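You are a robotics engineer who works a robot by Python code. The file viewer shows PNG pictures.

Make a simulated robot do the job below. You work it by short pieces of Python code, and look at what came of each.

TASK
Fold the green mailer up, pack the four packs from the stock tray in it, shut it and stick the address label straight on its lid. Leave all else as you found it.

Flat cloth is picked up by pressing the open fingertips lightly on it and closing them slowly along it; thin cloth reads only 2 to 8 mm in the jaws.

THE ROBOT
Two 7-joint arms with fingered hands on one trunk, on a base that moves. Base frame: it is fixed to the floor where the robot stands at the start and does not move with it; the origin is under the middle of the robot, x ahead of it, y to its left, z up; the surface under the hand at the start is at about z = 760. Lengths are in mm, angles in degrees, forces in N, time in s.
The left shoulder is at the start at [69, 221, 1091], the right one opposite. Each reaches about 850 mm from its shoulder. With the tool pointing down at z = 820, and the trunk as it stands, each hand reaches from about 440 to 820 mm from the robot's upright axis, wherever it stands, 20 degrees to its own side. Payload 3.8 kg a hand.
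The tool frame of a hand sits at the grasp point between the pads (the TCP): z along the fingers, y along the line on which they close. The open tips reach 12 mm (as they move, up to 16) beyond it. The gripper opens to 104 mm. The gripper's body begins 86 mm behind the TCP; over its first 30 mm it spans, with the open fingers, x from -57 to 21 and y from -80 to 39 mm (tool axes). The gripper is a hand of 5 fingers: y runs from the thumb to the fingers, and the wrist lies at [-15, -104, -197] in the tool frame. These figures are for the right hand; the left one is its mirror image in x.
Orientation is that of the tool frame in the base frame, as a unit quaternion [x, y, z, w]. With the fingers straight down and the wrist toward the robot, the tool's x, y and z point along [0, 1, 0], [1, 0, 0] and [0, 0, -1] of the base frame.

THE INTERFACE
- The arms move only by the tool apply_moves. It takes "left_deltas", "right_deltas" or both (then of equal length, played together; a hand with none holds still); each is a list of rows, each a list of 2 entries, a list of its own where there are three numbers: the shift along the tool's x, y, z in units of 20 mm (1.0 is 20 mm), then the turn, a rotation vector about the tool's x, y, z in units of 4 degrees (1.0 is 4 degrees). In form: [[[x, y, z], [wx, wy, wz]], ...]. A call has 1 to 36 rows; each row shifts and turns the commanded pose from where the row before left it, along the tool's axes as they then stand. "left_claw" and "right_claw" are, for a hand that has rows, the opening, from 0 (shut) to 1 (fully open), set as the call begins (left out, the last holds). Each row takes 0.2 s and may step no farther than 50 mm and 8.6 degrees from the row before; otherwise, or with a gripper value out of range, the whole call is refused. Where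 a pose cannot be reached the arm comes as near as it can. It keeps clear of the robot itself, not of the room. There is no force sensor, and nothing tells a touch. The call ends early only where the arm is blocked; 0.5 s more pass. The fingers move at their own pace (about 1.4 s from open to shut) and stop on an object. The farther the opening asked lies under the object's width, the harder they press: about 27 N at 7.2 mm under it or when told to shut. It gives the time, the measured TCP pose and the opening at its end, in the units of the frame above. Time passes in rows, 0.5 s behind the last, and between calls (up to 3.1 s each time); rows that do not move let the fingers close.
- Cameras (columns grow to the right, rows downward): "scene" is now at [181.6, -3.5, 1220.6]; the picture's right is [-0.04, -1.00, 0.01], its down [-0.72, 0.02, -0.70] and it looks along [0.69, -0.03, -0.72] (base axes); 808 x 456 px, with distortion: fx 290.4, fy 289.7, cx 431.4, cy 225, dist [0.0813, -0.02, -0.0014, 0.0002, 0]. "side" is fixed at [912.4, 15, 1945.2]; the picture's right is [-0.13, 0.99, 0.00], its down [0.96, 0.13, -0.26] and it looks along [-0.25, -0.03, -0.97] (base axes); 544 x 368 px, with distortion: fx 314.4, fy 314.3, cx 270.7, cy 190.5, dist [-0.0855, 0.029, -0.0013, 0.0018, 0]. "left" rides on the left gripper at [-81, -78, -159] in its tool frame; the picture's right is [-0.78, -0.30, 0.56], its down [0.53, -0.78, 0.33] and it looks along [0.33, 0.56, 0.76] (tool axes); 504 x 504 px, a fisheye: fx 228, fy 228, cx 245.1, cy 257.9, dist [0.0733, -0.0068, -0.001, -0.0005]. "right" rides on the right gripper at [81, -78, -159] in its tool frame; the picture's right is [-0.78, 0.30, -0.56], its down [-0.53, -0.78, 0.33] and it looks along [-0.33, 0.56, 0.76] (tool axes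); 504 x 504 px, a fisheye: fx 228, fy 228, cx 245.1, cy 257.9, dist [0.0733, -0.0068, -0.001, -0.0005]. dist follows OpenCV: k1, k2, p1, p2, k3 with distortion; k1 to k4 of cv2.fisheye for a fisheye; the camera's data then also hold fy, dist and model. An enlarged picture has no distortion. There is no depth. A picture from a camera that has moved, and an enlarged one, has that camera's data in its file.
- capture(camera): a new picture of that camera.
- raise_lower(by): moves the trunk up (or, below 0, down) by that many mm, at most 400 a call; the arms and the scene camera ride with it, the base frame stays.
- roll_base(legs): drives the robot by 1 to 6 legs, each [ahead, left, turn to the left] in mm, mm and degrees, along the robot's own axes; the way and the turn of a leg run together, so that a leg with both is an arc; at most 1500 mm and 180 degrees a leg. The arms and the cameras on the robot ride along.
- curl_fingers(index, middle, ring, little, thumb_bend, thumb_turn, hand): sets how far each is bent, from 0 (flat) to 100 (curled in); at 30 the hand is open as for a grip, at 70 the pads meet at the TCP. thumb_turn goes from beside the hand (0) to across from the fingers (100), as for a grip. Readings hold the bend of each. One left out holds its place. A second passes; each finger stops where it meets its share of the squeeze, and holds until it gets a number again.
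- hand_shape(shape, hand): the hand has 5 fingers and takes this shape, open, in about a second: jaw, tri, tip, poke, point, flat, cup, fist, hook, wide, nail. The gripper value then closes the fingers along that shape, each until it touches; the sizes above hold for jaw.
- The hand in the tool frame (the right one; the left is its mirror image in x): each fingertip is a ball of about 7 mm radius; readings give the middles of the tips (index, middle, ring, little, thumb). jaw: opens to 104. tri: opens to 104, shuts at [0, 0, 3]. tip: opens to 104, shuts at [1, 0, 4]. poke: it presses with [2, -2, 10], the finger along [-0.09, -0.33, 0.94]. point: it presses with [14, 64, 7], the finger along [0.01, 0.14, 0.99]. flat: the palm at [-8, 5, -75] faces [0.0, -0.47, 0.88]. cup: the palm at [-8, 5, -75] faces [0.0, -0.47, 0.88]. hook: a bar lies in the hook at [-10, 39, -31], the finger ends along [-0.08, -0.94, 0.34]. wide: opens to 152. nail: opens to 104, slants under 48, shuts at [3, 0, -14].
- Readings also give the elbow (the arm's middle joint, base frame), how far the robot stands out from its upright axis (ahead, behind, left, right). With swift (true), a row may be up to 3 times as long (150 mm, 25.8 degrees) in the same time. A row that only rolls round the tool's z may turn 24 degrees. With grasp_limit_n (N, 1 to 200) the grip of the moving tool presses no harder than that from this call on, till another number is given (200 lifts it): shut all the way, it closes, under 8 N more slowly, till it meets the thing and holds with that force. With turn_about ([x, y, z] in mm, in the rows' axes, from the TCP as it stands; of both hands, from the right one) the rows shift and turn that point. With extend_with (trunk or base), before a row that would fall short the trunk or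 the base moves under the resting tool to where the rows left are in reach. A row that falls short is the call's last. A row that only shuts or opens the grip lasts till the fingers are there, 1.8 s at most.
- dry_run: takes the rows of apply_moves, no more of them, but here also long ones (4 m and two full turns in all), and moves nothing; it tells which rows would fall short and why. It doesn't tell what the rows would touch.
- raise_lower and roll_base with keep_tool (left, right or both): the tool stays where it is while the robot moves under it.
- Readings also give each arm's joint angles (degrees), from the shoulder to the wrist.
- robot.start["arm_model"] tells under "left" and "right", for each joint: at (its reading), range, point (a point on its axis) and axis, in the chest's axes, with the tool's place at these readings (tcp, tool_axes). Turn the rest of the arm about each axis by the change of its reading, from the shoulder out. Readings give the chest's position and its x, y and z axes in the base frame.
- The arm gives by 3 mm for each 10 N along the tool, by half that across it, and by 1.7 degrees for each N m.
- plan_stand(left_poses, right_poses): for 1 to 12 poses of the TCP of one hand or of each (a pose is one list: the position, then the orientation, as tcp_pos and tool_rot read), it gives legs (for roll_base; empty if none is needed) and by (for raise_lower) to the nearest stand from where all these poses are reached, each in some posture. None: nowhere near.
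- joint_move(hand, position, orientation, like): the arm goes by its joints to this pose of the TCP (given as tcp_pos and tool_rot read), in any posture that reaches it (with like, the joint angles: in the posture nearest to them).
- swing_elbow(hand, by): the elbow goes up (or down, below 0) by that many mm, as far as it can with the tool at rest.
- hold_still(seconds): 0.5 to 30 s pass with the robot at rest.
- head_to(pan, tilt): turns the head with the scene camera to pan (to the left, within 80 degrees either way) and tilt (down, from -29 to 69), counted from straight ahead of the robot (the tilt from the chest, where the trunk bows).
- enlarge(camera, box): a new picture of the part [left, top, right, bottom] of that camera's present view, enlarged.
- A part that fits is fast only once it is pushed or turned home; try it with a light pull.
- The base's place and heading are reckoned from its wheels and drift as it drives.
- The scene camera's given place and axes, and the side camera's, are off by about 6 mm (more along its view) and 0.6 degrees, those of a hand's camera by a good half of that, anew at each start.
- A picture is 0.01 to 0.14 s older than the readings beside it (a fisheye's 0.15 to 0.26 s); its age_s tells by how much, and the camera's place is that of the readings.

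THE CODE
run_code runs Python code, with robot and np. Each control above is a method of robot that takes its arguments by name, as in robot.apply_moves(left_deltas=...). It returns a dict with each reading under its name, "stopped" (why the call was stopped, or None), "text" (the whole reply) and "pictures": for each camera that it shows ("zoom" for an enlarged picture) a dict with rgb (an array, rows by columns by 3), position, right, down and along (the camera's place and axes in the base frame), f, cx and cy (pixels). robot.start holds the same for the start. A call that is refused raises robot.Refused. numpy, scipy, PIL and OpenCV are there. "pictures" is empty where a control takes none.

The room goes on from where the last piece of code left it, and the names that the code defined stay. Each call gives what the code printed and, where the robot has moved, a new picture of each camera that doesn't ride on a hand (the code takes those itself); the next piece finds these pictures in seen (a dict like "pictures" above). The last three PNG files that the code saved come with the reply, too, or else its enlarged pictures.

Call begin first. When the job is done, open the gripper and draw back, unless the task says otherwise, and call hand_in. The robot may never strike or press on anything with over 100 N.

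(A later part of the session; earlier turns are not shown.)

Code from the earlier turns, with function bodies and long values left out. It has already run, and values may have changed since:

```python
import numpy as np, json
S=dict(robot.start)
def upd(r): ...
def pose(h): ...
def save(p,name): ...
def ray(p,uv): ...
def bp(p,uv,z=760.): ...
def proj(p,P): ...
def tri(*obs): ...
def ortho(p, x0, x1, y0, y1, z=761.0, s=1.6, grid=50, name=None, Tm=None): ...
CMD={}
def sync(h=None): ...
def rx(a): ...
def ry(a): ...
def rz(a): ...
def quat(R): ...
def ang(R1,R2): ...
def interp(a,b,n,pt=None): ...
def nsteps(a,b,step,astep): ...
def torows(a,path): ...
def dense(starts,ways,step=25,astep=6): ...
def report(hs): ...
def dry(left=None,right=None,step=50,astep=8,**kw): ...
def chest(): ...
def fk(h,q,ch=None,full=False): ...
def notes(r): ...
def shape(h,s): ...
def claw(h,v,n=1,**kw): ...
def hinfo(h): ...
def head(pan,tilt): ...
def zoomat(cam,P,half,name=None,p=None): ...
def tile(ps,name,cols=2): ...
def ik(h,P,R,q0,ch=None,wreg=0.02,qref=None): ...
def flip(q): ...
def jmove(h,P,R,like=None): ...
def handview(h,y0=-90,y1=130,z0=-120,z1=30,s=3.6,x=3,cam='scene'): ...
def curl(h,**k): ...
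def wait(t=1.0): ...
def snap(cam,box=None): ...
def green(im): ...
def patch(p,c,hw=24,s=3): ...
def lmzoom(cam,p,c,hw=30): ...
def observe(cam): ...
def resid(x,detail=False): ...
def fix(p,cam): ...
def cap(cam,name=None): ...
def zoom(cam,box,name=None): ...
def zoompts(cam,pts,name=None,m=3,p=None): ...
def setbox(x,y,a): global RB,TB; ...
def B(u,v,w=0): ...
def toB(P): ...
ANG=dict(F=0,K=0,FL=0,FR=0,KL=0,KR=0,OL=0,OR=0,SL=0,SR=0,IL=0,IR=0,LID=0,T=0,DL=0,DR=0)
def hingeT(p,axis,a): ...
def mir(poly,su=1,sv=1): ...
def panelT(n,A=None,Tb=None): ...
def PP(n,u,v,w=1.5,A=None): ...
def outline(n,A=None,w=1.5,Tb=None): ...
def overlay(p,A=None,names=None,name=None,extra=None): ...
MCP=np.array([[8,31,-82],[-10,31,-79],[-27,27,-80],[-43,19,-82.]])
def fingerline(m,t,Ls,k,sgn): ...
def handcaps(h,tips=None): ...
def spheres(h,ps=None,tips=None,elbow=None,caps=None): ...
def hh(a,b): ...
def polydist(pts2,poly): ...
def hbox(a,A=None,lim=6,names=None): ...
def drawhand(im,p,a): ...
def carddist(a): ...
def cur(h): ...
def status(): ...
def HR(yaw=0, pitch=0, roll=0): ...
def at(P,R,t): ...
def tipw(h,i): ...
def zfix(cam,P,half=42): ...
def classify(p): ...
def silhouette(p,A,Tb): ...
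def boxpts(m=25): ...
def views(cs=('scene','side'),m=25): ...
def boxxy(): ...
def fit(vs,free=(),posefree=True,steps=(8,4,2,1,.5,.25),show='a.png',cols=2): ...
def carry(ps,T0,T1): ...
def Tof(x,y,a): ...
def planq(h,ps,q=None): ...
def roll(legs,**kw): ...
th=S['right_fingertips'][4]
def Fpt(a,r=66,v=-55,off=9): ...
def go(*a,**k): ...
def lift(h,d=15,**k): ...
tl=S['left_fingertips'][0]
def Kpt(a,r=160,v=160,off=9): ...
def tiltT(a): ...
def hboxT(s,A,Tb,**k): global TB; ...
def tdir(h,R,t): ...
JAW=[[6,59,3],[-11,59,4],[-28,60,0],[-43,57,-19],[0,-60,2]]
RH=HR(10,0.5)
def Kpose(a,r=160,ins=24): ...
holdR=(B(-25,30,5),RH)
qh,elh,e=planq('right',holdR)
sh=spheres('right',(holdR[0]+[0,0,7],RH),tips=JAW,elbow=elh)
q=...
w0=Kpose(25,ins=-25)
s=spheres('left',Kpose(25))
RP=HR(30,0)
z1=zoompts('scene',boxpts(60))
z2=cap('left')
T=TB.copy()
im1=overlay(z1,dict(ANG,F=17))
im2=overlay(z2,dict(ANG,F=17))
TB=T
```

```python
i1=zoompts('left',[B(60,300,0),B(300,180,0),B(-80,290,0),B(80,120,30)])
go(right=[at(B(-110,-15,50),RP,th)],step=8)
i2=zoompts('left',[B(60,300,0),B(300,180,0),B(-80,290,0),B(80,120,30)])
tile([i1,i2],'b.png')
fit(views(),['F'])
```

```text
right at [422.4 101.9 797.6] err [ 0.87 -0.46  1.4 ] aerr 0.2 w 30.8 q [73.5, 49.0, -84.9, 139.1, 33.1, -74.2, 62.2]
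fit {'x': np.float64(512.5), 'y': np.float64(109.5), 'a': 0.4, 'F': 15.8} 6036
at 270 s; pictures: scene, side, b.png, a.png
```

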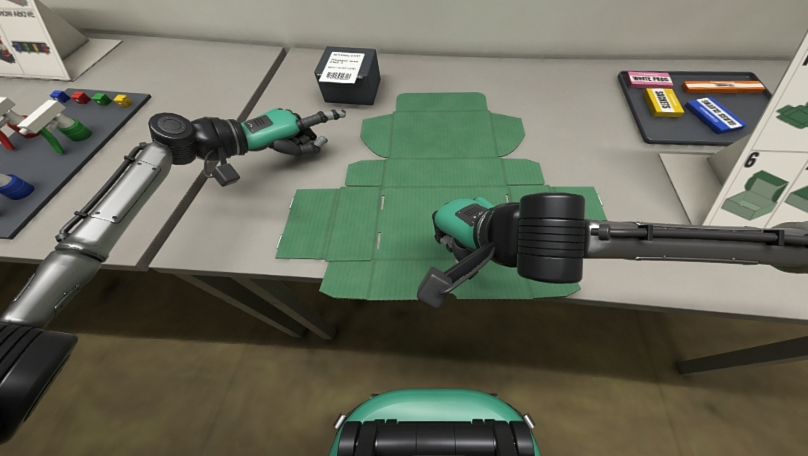

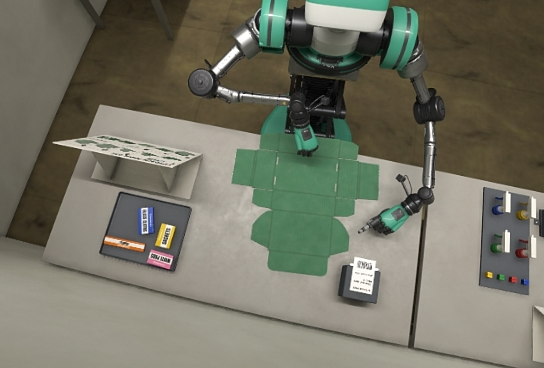

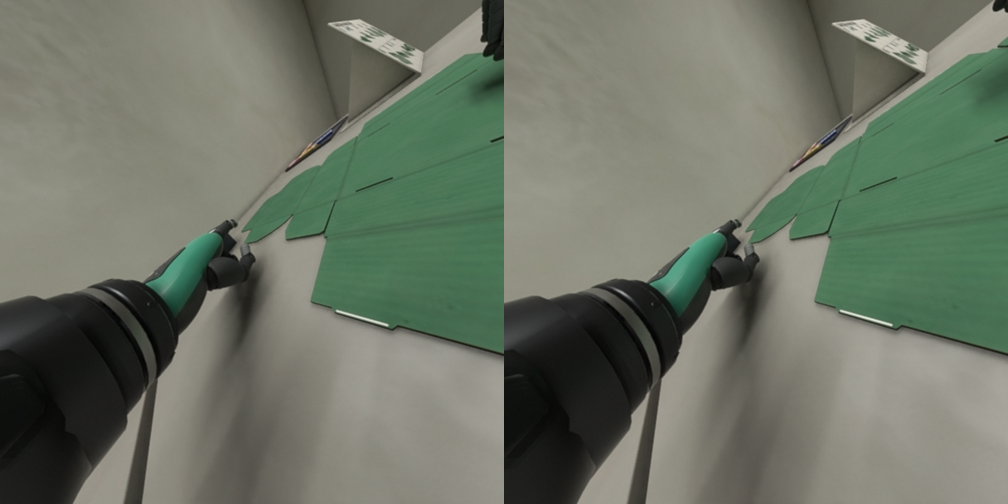

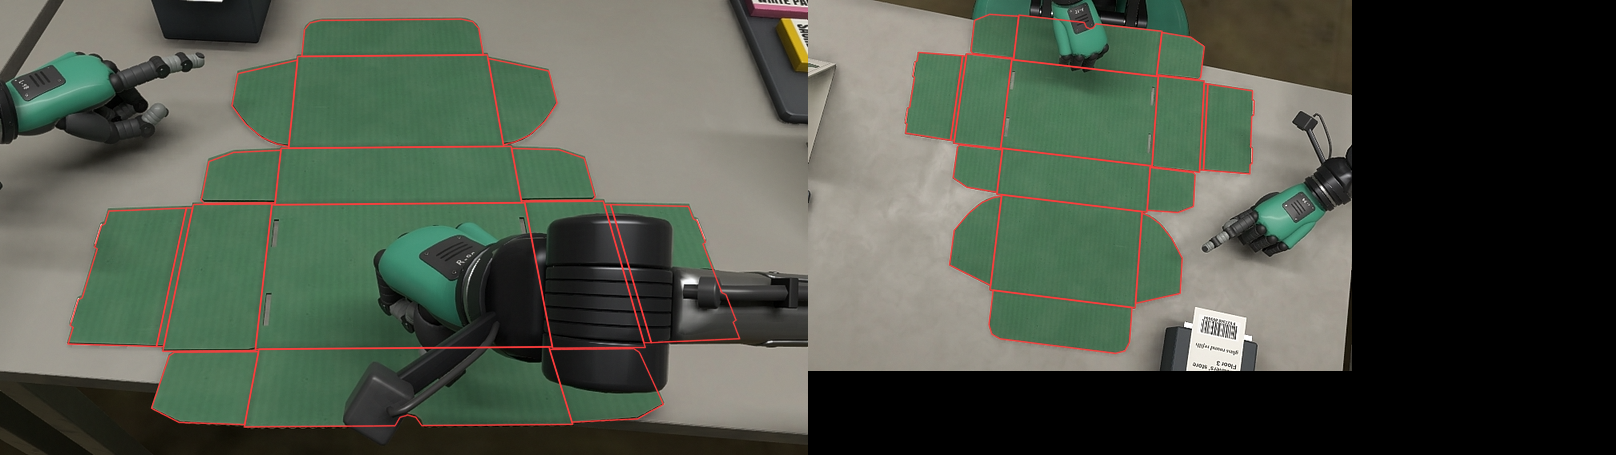

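```python
RK=HR(-55,2)
wl=at(B(212,208,9),RK,tl); s=spheres('left',wl); print(hbox(s,lim=10),planq('left',wl)[0])
RR=HR(15,15)
ws=[at(B(-150,100,55),RR,th),at(B(-172,100,45),RR,th),at(B(-172,100,7),RR,th),at(B(-140,100,7),RR,th),at(B(-132,100,80),RR,th)]
for ps in ws: print(planq('right',ps)[0],hbox(spheres('right',ps),lim=8),hh(spheres('right',ps),s))
dry(right=ws)
```

```text
[('table', 'th2', 1.2)] [ 57.4   40.55 -37.92  65.13  82.79 -65.66 -52.2 ]
[  66.78   17.52  -94.83  132.78    1.39 -103.06   85.75] [] (225.2, 'idx0', 'cam')
[  64.4    16.38  -97.71  133.73   -2.34 -105.4    86.91] [] (239.9, 'idx0', 'cam')
[  60.34   18.01 -100.6   129.81   -7.93 -100.54   87.69] [('F', 'mid1', -0.7), ('F', 'mid2', 0.1), ('F', 'ring1', 3.4), ('F', 'ring2', 4.2), ('F', 'idx1', 6.3), ('table', 'th2', -0.9)] (247.2, 'idx0', 'cam')
[ 62.22  19.68 -97.64 127.18  -4.74 -95.8   86.33] [('F', 'th2', 1.5), ('F', 'th1', 1.9), ('table', 'th2', -0.9)] (227.1, 'idx0', 'cam')
[  70.62   17.7   -91.05  132.93    7.15 -102.92   84.56] [] (213.4, 'idx0', 'cam')
right hand would fall short: row 2 (row 2: the arm would meet the robot's body; short by 3.0 mm and 0.0 degrees; another posture of the arm reaches the last pose; with extend_with the robot looks for a place from which the rows are in reach)
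right fingertips at the last pose, as now bent (base frame): [[383.0, 213.0, 888.0], [391.0, 200.0, 878.0], [391.0, 183.0, 885.0], [391.0, 172.0, 890.0], [380.0, 208.0, 843.0]]
at 270 s; pictures: scene, side
```

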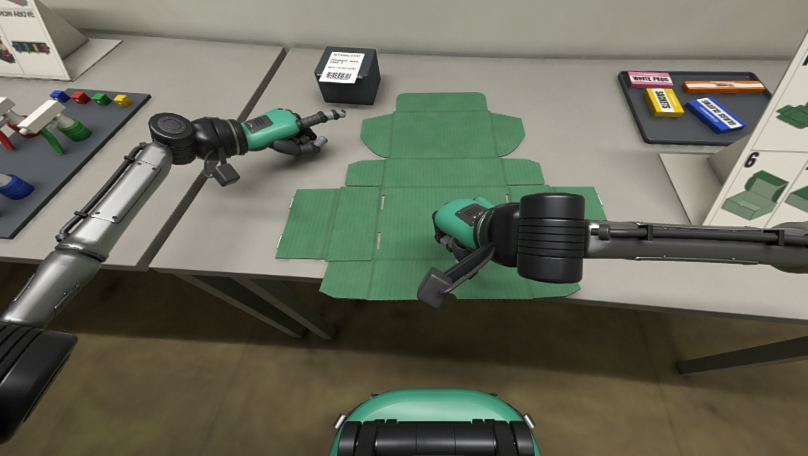

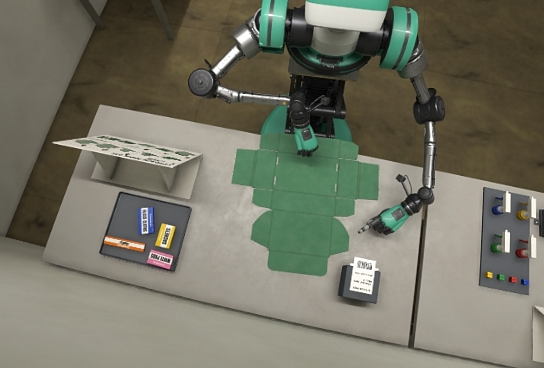

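```python
for yaw,pt in((30,12),(40,15),(40,8),(55,12)):
    RR=HR(yaw,pt)
    ws=[at(B(-150,100,50),RR,th),at(B(-170,100,40),RR,th),at(B(-170,100,9),RR,th),at(B(-140,100,9),RR,th),at(B(-132,100,80),RR,th)]
    print(yaw,pt,[x for ps in ws[2:4] for x in hbox(spheres('right',ps),lim=3)]); dry(right=ws)
```

```text
30 12 [('F', 'mid1', 1.3), ('F', 'mid2', 2.1), ('table', 'th2', 1.1), ('F', 'th1', -1.8), ('F', 'th2', -0.4), ('table', 'th2', 1.1)]
every row is in reach
right fingertips at the last pose, as now bent (base frame): [[383.0, 214.0, 888.0], [394.0, 204.0, 877.0], [399.0, 187.0, 884.0], [402.0, 177.0, 890.0], [380.0, 208.0, 843.0]]
40 15 [('F', 'mid1', 1.9), ('F', 'mid2', 2.7), ('table', 'th2', 1.1), ('F', 'th1', -3.2), ('F', 'th2', -0.4), ('table', 'th2', 1.1)]
every row is in reach
right fingertips at the last pose, as now bent (base frame): [[380.0, 213.0, 888.0], [394.0, 205.0, 878.0], [400.0, 189.0, 885.0], [405.0, 179.0, 890.0], [380.0, 208.0, 843.0]]
40 8 [('F', 'mid1', -0.0), ('F', 'mid2', 0.8), ('table', 'th2', 1.1), ('F', 'th1', -5.0), ('F', 'th2', -2.2), ('table', 'th2', 1.1)]
every row is in reach
right fingertips at the last pose, as now bent (base frame): [[384.0, 217.0, 887.0], [397.0, 208.0, 877.0], [404.0, 193.0, 884.0], [410.0, 183.0, 890.0], [380.0, 208.0, 843.0]]
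55 12 [('F', 'mid1', 0.6), ('F', 'mid2', 1.4), ('table', 'th2', 1.1), ('F', 'th1', -8.2), ('F', 'th2', -1.9), ('table', 'th2', 1.1)]
every row is in reach
right fingertips at the last pose, as now bent (base frame): [[380.0, 215.0, 888.0], [395.0, 210.0, 877.0], [406.0, 197.0, 885.0], [414.0, 189.0, 890.0], [380.0, 208.0, 843.0]]
at 270 s; pictures: scene, side
```

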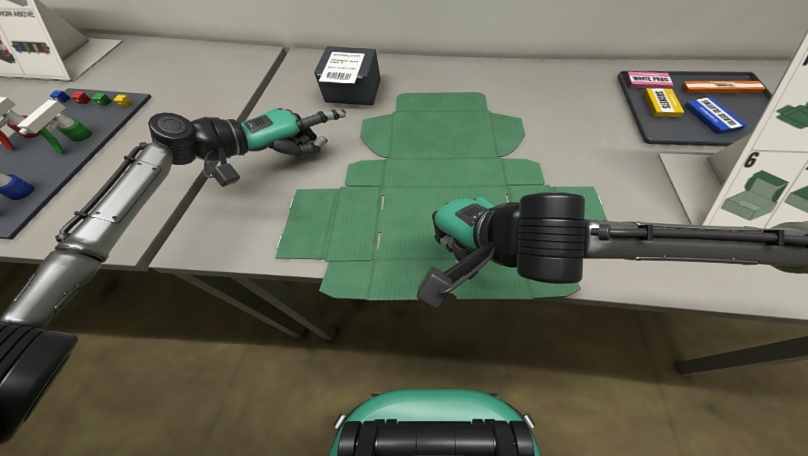

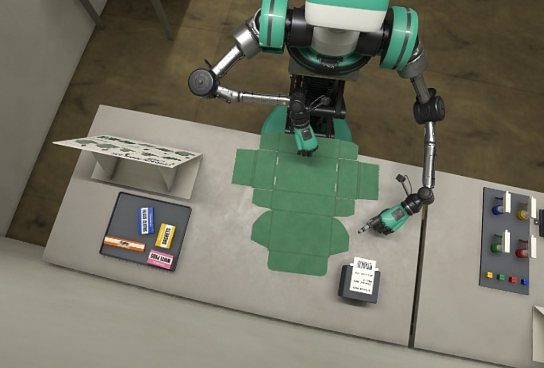

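```python
RR=HR(28,15)
go(left=[(wl[0]+[0,0,40],wl[1]),wl])
go(right=[at(B(-150,100,50),RR,th),at(B(-170,100,40),RR,th),at(B(-170,100,10.5),RR,th),at(B(-158,100,10),RR,th),at(B(-143,100,7),RR,th)],step=15)
go(right=[at(B(-140,100,30),RR,th),at(B(-131,100,80),RR,th)],step=6)
z1=zoompts('scene',boxpts(70)); z2=zoomat('left',B(230,184,25),70); z3=zoompts('side',boxpts(70))
tile([z1,z2,z3],'a.png')
```

```text
left at [678.5 402.7 742.9] err [ 0.66 -0.07  0.62] aerr 0.4 w 50.2 q [58.3, 41.8, -40.7, 65.3, 85.0, -64.0, -52.0]
right at [390.4 217.4 760.5] err [-0.43 -0.66  1.44] aerr 0.3 w 30.8 q [65.4, 25.5, -98.7, 130.8, -2.0, -83.0, 79.9]
right at [402.6 217.1 833.7] err [-0.23 -1.04  1.64] aerr 0.3 w 31.0 q [70.4, 24.4, -89.1, 136.0, 9.9, -89.3, 74.9]
at 279 s; pictures: scene, side, a.png
```

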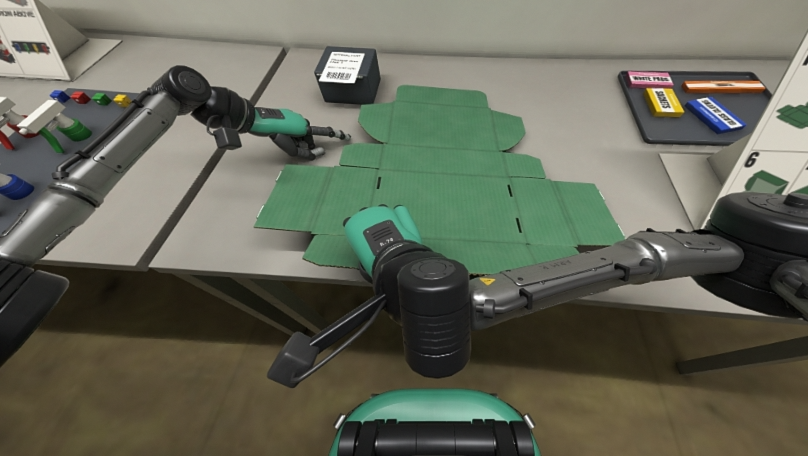

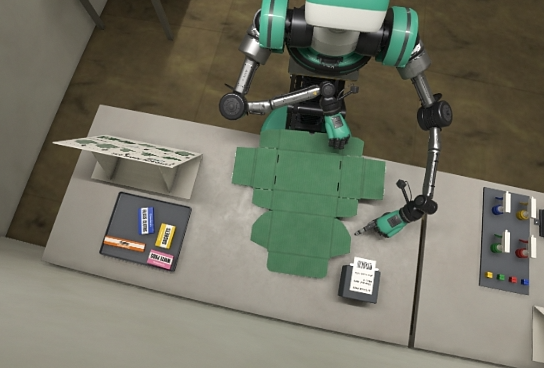

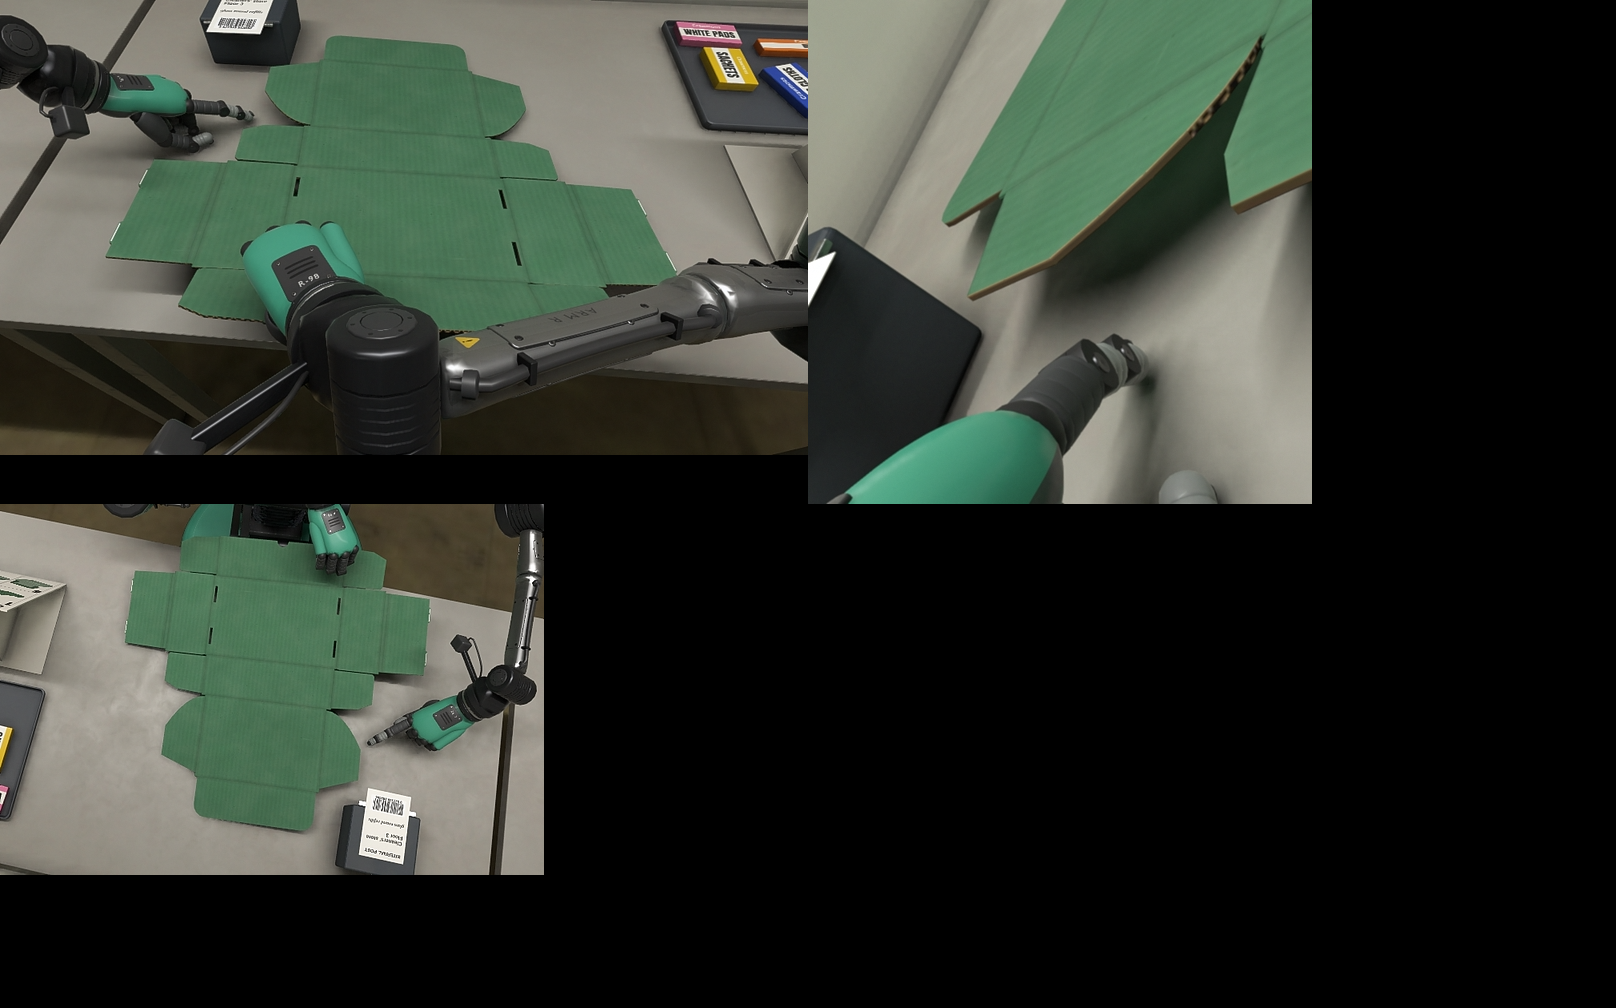

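```python
a,e=tri((z1,(266,97)),(z2,(248,259))); b,e2=tri((z1,(269,66)),(z2,(163,296))); c,e3=tri((z1,(237,137)),(z2,(428,208)))
print(toB(a),e,toB(b),e2,toB(c),e3)
```

```text
[230.07 181.07  35.36] [4.0, 4.0] [287.28 182.07  37.1 ] [1.2, 1.2] [140.62 202.47  47.22] [4.6, 4.6]
at 279 s; pictures: none, as the robot has not moved
```

```python
k25=Kpose(25); print(toB(k25[0]+k25[1]@tl))
go(left=[at(B(240,165,9),RK,tl)],step=8)
go(left=[at(B(243,164,30),HR(-52,14),tl),at(B(245,163,57),k25[1],tl)],right=[at(B(-136,100,50),RR,th),at(B(-140,100,25),RR,th)],step=5,astep=3)
go(right=[at(B(-143,100,3),RR,th),at(B(-150,100,3),RR,th)],step=5)
z1=zoompts('scene',boxpts(70)); z2=zoomat('left',B(230,184,60),90); z3=zoompts('side',boxpts(70))
tile([z1,z2,z3],'a.png')
```

```text
[242.96 165.51  53.91]
left at [708.5 361.3 741.7] err [ 2.39  1.35 -0.58] aerr 0.3 w 50.2 q [63.6, 33.9, -42.9, 58.0, 81.3, -63.5, -50.8]
left at [719.7 339.2 751.3] err [ 1.64  2.05 -0.27] aerr 0.3 w 50.2 q [47.7, 33.7, -27.1, 64.4, 98.1, -49.0, -66.7]
right at [395.3 217.3 777.8] err [ 1.47 -0.78  0.74] aerr 0.3 w 31.0 q [66.2, 25.7, -96.2, 132.3, 0.8, -84.2, 78.2]
right at [383.1 217.  756.9] err [-0.73 -1.02  1.84] aerr 0.3 w 31.0 q [64.7, 25.5, -99.3, 131.1, -3.1, -83.4, 80.1]
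at 286 s; pictures: scene, side, a.png
```

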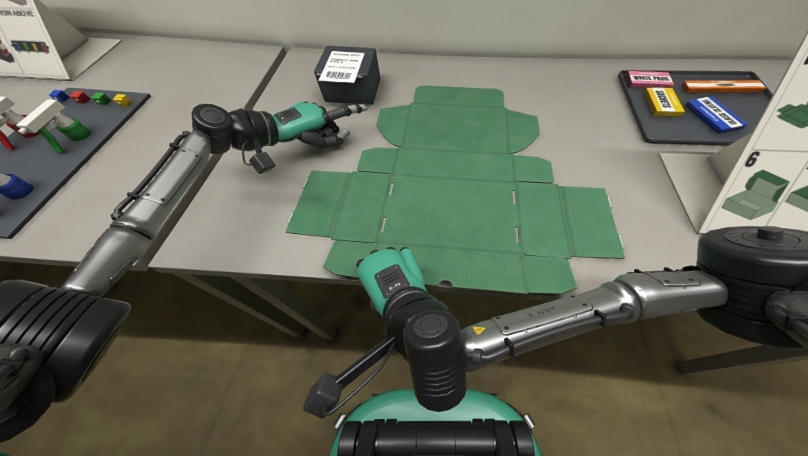

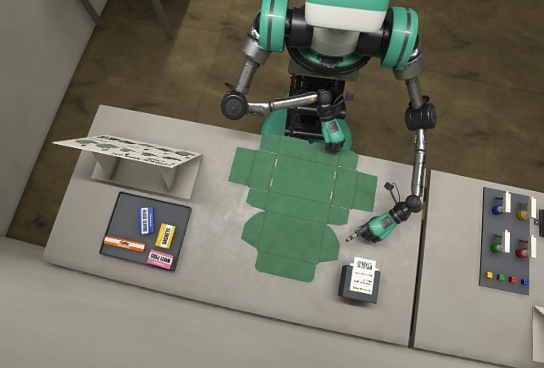

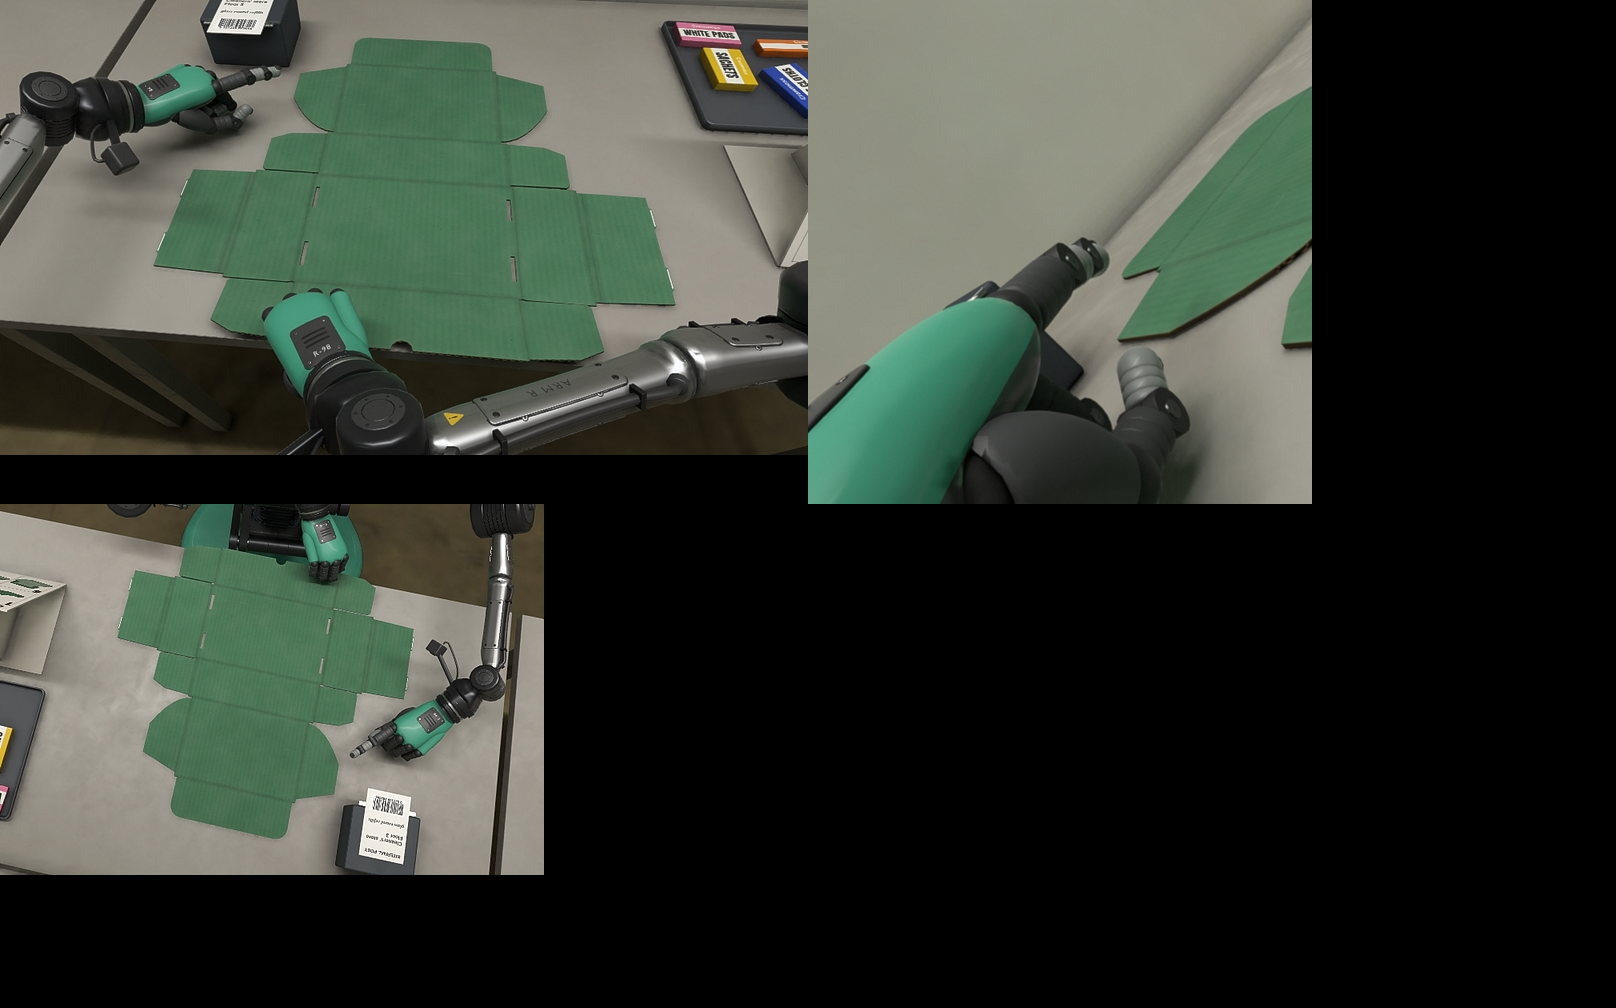

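```python
go(left=(CMD['left'][0]+[-40,50,60],CMD['left'][1]),quiet=True)
shape('left','nail'); claw('left',0.25); wait(1.5); curl('left',index=0,middle=0,ring=0,little=0); wait(2.5); hinfo('left')
setbox(525,85,-5); fit(views(m=50),['F'])
thl=S['left_fingertips'][4]
print(toB(tipw('right',4)))
```

```text
left fingers w 103.7 bend [0.0, 15.0, 20.0, 28.0, 50.0, 100.0] tips [[-12.6, 96.0, -25.0], [10.9, 84.2, -7.7], [31.7, 74.5, -11.9], [49.5, 59.6, -26.4], [-1.9, -21.0, -15.0]]
fit {'x': np.float64(533.2), 'y': np.float64(99.0), 'a': -5.0, 'F': 13.8} 6324
[-180.46   93.32    4.78]
at 295 s; pictures: scene, side, a.png
```

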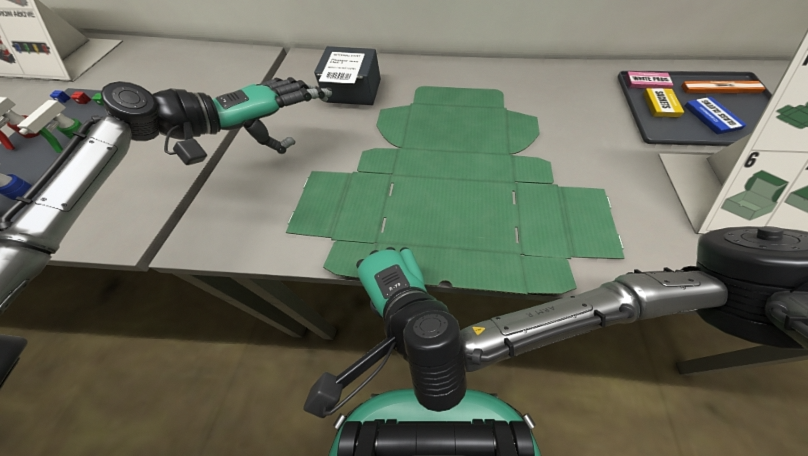

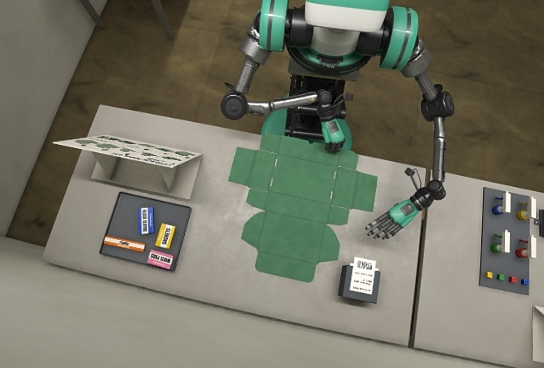

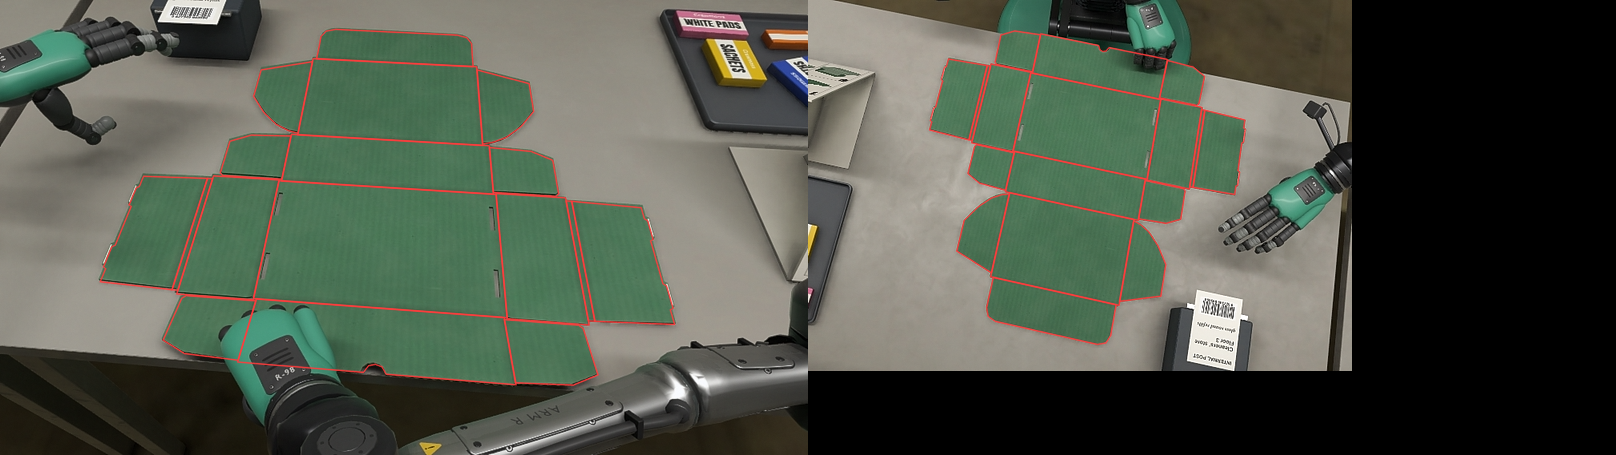

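```python
curl('left',index=0,middle=0,ring=0,little=0); wait(1); hinfo('left'); thl=S['left_fingertips'][4]
RT=HR(-52,18)
def Krot(ps,a): return carry(ps,TB,TB@hingeT([79.3,0,1.5],(0,-1,0),a))
pre=at(B(195,186,15),RT,thl); ins=at(B(213,161,15),RT,thl)
q=None
for ps in(pre,ins): q,el,e=planq('left',ps,q); s=spheres('left',ps,elbow=el); print(q,e,hbox(s,lim=3), s[1][:,0].max())
base0=at(B(213,161,-7.5),RT,thl)
holdR=(B(-15,30,5),HR(10,0.5)); sh=spheres('right',(holdR[0]+[0,0,7],holdR[1]),tips=JAW,elbow=planq('right',holdR)[1])
for a in(10,20,35,50,60):
    ps=Krot(base0,a); q,el,e=planq('left',ps,q); s=spheres('left',ps,elbow=el); print(a,q,round(e,1),hbox(s,dict(ANG,K=a),lim=10),hh(s,sh))
```

```text
left fingers w 103.4 bend [0.0, 0.0, 0.0, 0.0, 50.0, 100.0] tips [[-12.6, 96.0, -25.0], [11.6, 106.1, -20.2], [33.2, 97.7, -23.7], [52.5, 76.2, -36.9], [-1.9, -21.0, -15.0]]
[ 66.82  19.75 -39.14  46.25  87.67 -54.95 -61.12] 0.08030160752025547 [] 836.0046829781077
[ 71.36  13.48 -39.61  36.27  87.52 -53.83 -64.3 ] 0.03340568270939832 [] 851.7572939750676
10 [ 63.51  17.9  -37.33  49.53  87.66 -46.6  -67.91] 0.0 [('DL', 'th2', -2.4), ('DL', 'th1', 1.3), ('table', 'th1', 7.1)] (122.2, 'cam', 'palm')
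20 [ 57.13  21.96 -34.77  62.17  87.61 -40.6  -70.92] 0.0 [('DL', 'th2', -2.4), ('DL', 'th1', 1.3)] (115.9, 'cam', 'palm')
35 [ 47.5   24.81 -28.93  76.11  90.6  -33.02 -82.34] 0.0 [('DL', 'th2', -2.4), ('DL', 'th1', 1.3)] (111.1, 'cam', 'palm')
50 [  36.71   22.23  -19.41   85.96   98.08  -30.67 -103.36] 0.0 [('DL', 'th2', -2.4), ('DL', 'th1', 1.3)] (112.3, 'cam', 'palm')
60 [  29.83   17.35  -12.13   90.49  104.56  -33.52 -120.62] 0.0 [('DL', 'th2', -2.4), ('DL', 'th1', 1.3)] (116.3, 'cam', 'palm')
at 297 s; pictures: scene, side
```

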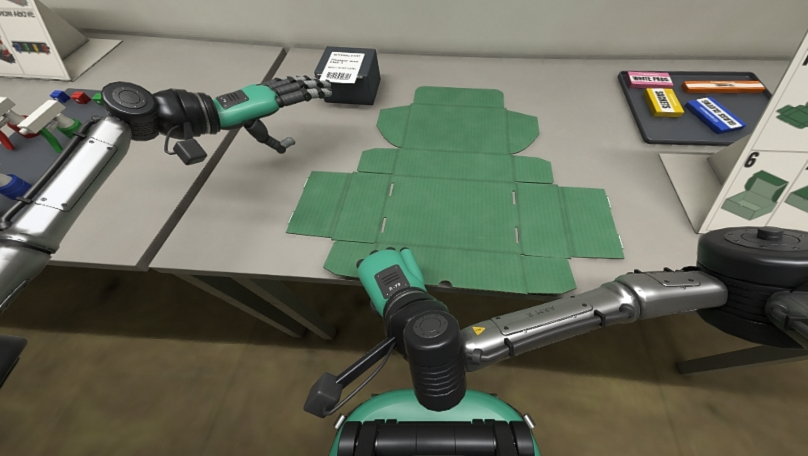

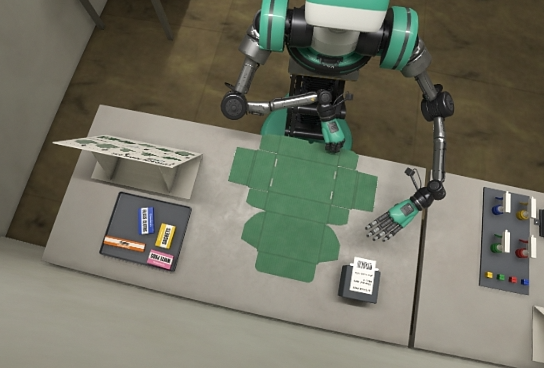

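```python
def boxd(s,lo,hi):
    d=np.linalg.norm(np.maximum(np.maximum(np.array(lo)-s[1],s[1]-np.array(hi)),0),axis=1)-s[2]; return round(float(d.min()),1),s[0][d.argmin()]
def dispd(s): return min(boxd(s,[846,268,760],[970,402,842]),boxd(s,[813,298,825],[860,382,842]))
pre2=at(B(165,225,15),RT,thl)
for ps in(pre2,pre,ins,(pre2[0]+[0,0,60],RT)): print(dispd(spheres('left',ps)))
print(dispd(cur('left')))
RR=HR(30,10)
ws=[at(B(-178,100,8.5),RR,th),at(B(-141,100,8.5),RR,th)]
for ps in ws: print(hbox(spheres('right',ps),lim=3))
```

```text
(15.5, 'lit1')
(17.5, 'palm')
(24.7, 'palm')
(47.7, 'lit2')
(62.5, 'ring2')
[('F', 'mid1', 0.9), ('F', 'mid2', 1.7), ('table', 'th2', 0.6)]
[('F', 'th1', -2.9), ('F', 'th2', -2.8), ('table', 'th2', 0.6)]
at 297 s; pictures: none, as the robot has not moved
```

```python
go(left=[(pre[0]+[-15,15,70],RT),(pre[0]+[-10,10,0],RT)],step=15)
go(right=[ws[0],at(B(-146,100,8.5),RR,th)],step=10)
go(right=[at(B(-143,100,30),RR,th),at(B(-136,100,74),RR,th)],step=6)
z1=zoompts('scene',[B(100,100,0),B(300,100,60),B(100,300,0),B(300,260,60)]); z2=zoomat('left',B(215,175,25),70)
tile([z1,z2],'a.png')
```

```text
left at [750.5 258.6 768.4] err [1.79 0.91 0.18] aerr 0.1 w 103.3 q [64.8, 22.7, -39.2, 50.2, 88.6, -55.1, -60.3]
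right at [419.8 220.1 758.7] err [1.59 0.96 0.18] aerr 0.3 w 31.0 q [66.5, 23.3, -93.4, 125.3, 7.5, -83.7, 77.6]
right at [427.6 218.4 825.2] err [-0.58  0.13  1.18] aerr 0.2 w 31.0 q [71.4, 22.4, -85.9, 129.6, 17.1, -89.7, 74.0]
at 305 s; pictures: scene, side, a.png
```

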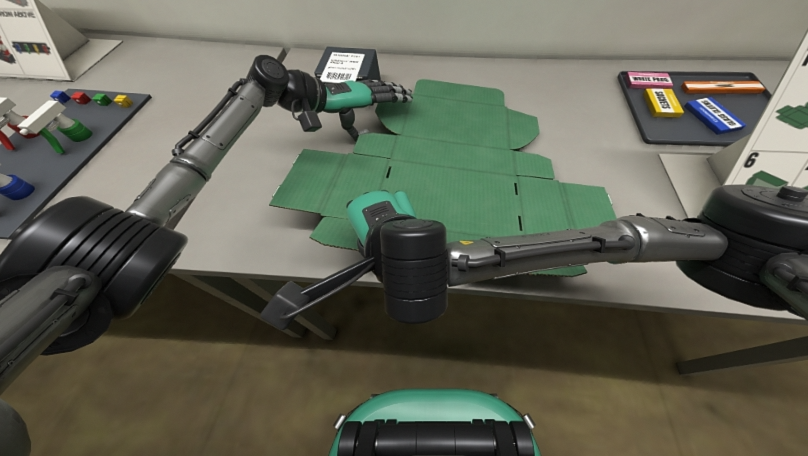

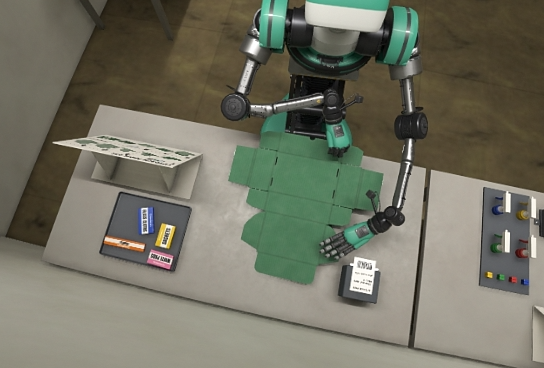

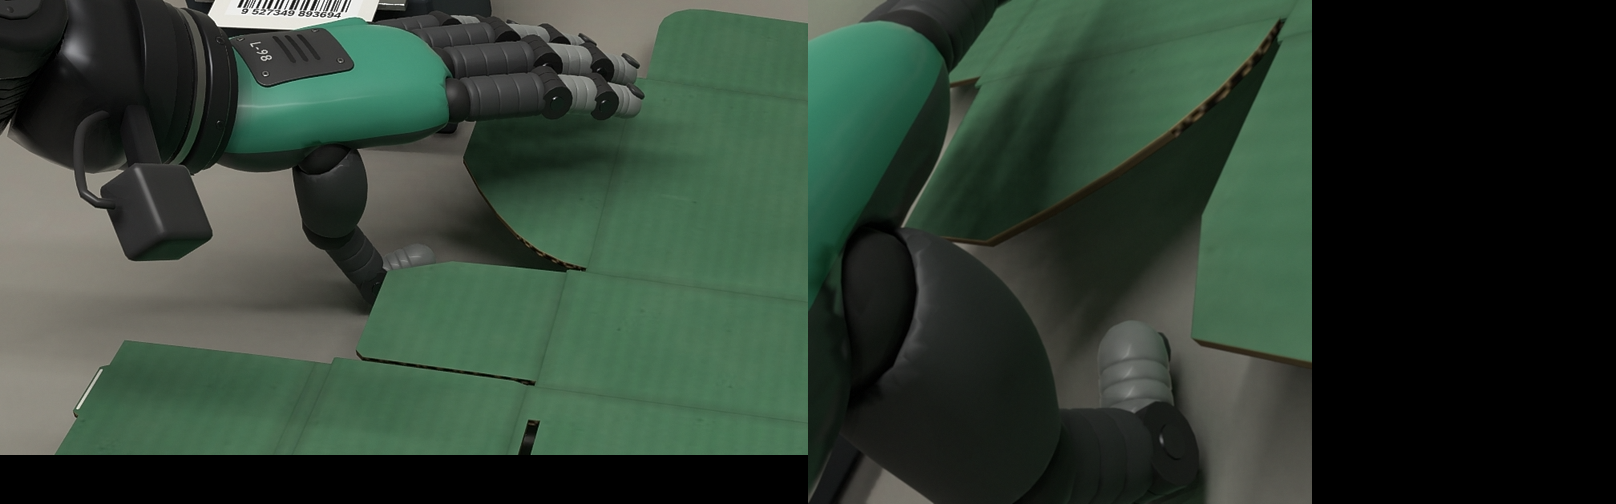

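```python
a,e=tri((z1,(465,160)),(z2,(186,242))); c,e3=tri((z1,(387,270)),(z2,(386,340))); d,e4=tri((z1,(585,268)),(z2,(474,22)))
print(toB(a),e,toB(c),e3,toB(d),e4, toB(tipw('left',4)))
```

```text
[235.29 181.71  32.95] [0.7, 0.7] [148.45 197.96  40.85] [0.8, 0.8] [168.24 115.98  30.93] [0.7, 0.7] [185.29 196.6   15.12]
at 305 s; pictures: none, as the robot has not moved
```

```python
go(left=[at(B(203,184,16),RT,thl),at(B(221,159,16),RT,thl)],step=8)
go(right=[at(B(-140,100,40),RR,th),at(B(-143,100,8.5),RR,th),at(B(-172,100,8.5),RR,th),at(B(-175,100,45),RR,th),at(B(-120,60,100),RR,th)],step=6)
z1=zoompts('scene',boxpts(40)); z2=zoomat('left',B(215,175,25),70); z3=zoompts('side',boxpts(40))
fit([z3],['F'],show=None)
tile([overlay(z1),z2],'a.png'); print(toB(tipw('left',4)))
```

```text
left at [785.1 219.7 767.2] err [ 2.84  1.17 -2.02] aerr 0.1 w 103.3 q [75.3, 9.8, -38.5, 26.5, 89.0, -54.3, -69.8]
right at [442.3 175.9 851. ] err [ 1.67 -1.13  0.98] aerr 0.3 w 31.0 q [72.4, 31.2, -80.2, 135.3, 22.7, -88.0, 70.0]
fit {'x': np.float64(536.8), 'y': np.float64(99.0), 'a': -5.6, 'F': 21.8} 2703
[217.66 162.53  14.74]
at 316 s; pictures: scene, side, a.png
```

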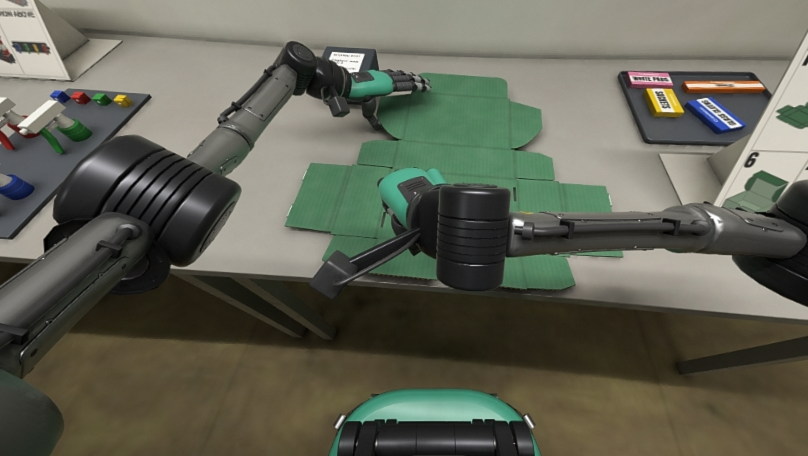

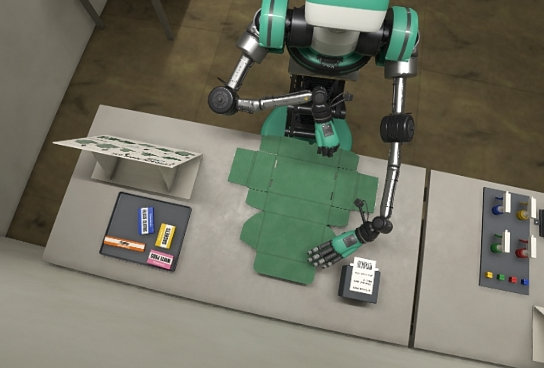

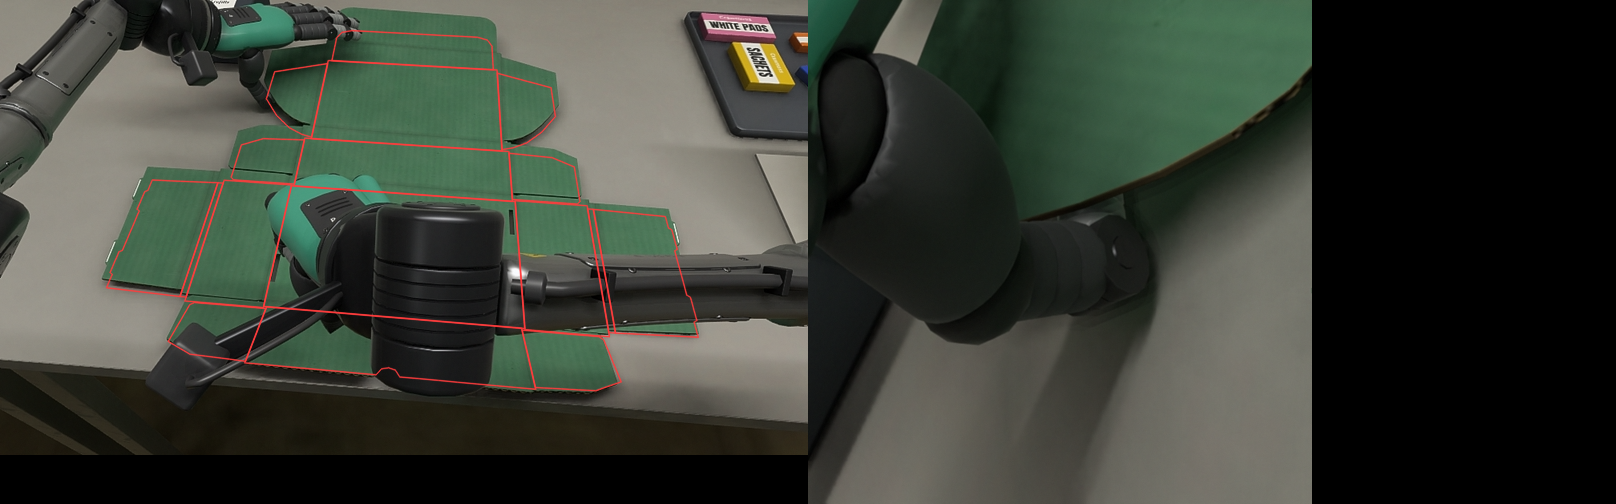

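```python
RH=HR(12,0.5)
go(right=(B(-12,20,90),RH),quiet=True)
shape('right','jaw'); claw('right',0.88); wait(2); hinfo('right')
go(right=(B(-12,20,35),RH),quiet=True); go(right=(B(-12,20,5),RH),step=4)
ANG.update(K=9,F=15); fit(views(m=30),['F','K','LID','DL']); print(toB(tipw('left',4)),[toB(tipw('right',i)) for i in(0,1,4)])
```

```text
right jaw w 92.7 bend [35.0, 35.0, 35.0, 35.0, 36.0, 98.0] tips [[5.2, 49.2, 5.4], [-10.7, 53.3, 3.5], [-27.6, 52.4, -0.2], [-42.9, 53.6, -16.8], [-0.2, -53.5, 3.4]]
right at [528.9 121.1 773.7] err [2.13 1.02 7.7 ] aerr 0.6 w 90.3 q [68.1, 32.7, -77.9, 116.5, 25.2, -84.1, 73.1]
fit {'x': np.float64(539.5), 'y': np.float64(99.5), 'a': -5.9, 'F': 18.8, 'K': 10.0, 'LID': -4.0, 'DL': 1.0} 5322
[214.62 163.    14.53] [array([40.6 , 38.5 ,  9.16]), array([41.34, 19.83, 10.14]), array([-64.94,   8.93,   8.31])]
at 324 s; pictures: scene, side, a.png
```

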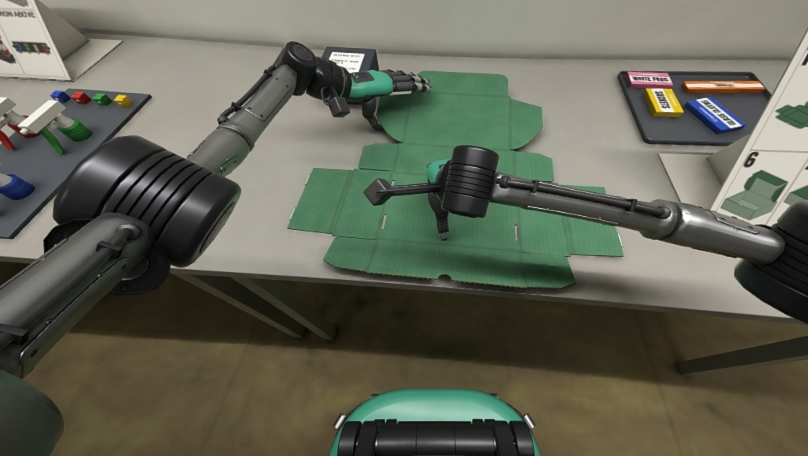

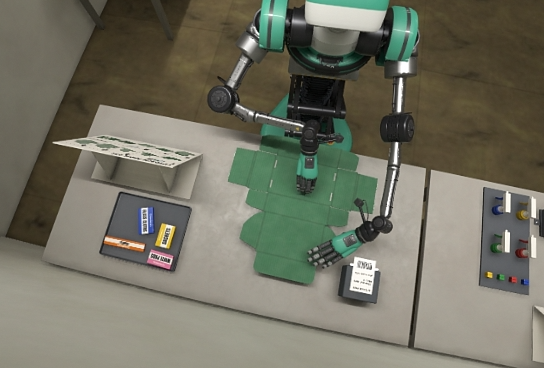

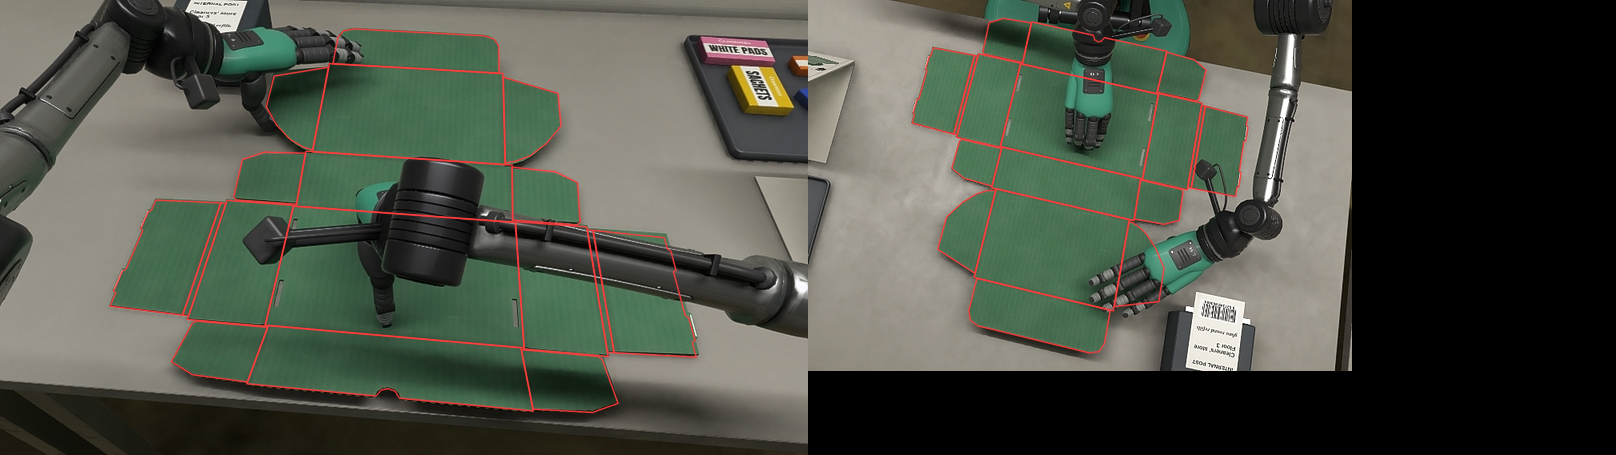

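```python
base0=at(B(214,160,-7.5),RT,thl)
go(left=[Krot(base0,a) for a in range(12,38,4)],step=10,astep=4)
ANG.update(K=34); fit(views(m=30),['K','LID','DL']); print(toB(tipw('left',4)),S['left_fingertips'][4]); report(['right'])
```

```text
left at [767.7 220.5 836.7] err [ 2.95  1.39 -1.35] aerr 0.2 w 105.0 q [49.1, 23.6, -29.0, 72.8, 94.1, -33.0, -86.7]
fit {'x': np.float64(539.2), 'y': np.float64(100.2), 'a': -5.6, 'K': 29.8, 'LID': -1.8, 'DL': 19.8} 5356
[198.32 160.96  70.3 ] [-1.5, -22.6, -13.6]
right at [528.8 120.1 774.5] err [2.03 0.02 8.5 ] aerr 1.0 w 88.8 q [68.0, 32.7, -78.1, 116.6, 24.7, -84.1, 73.3]
at 328 s; pictures: scene, side, a.png
```

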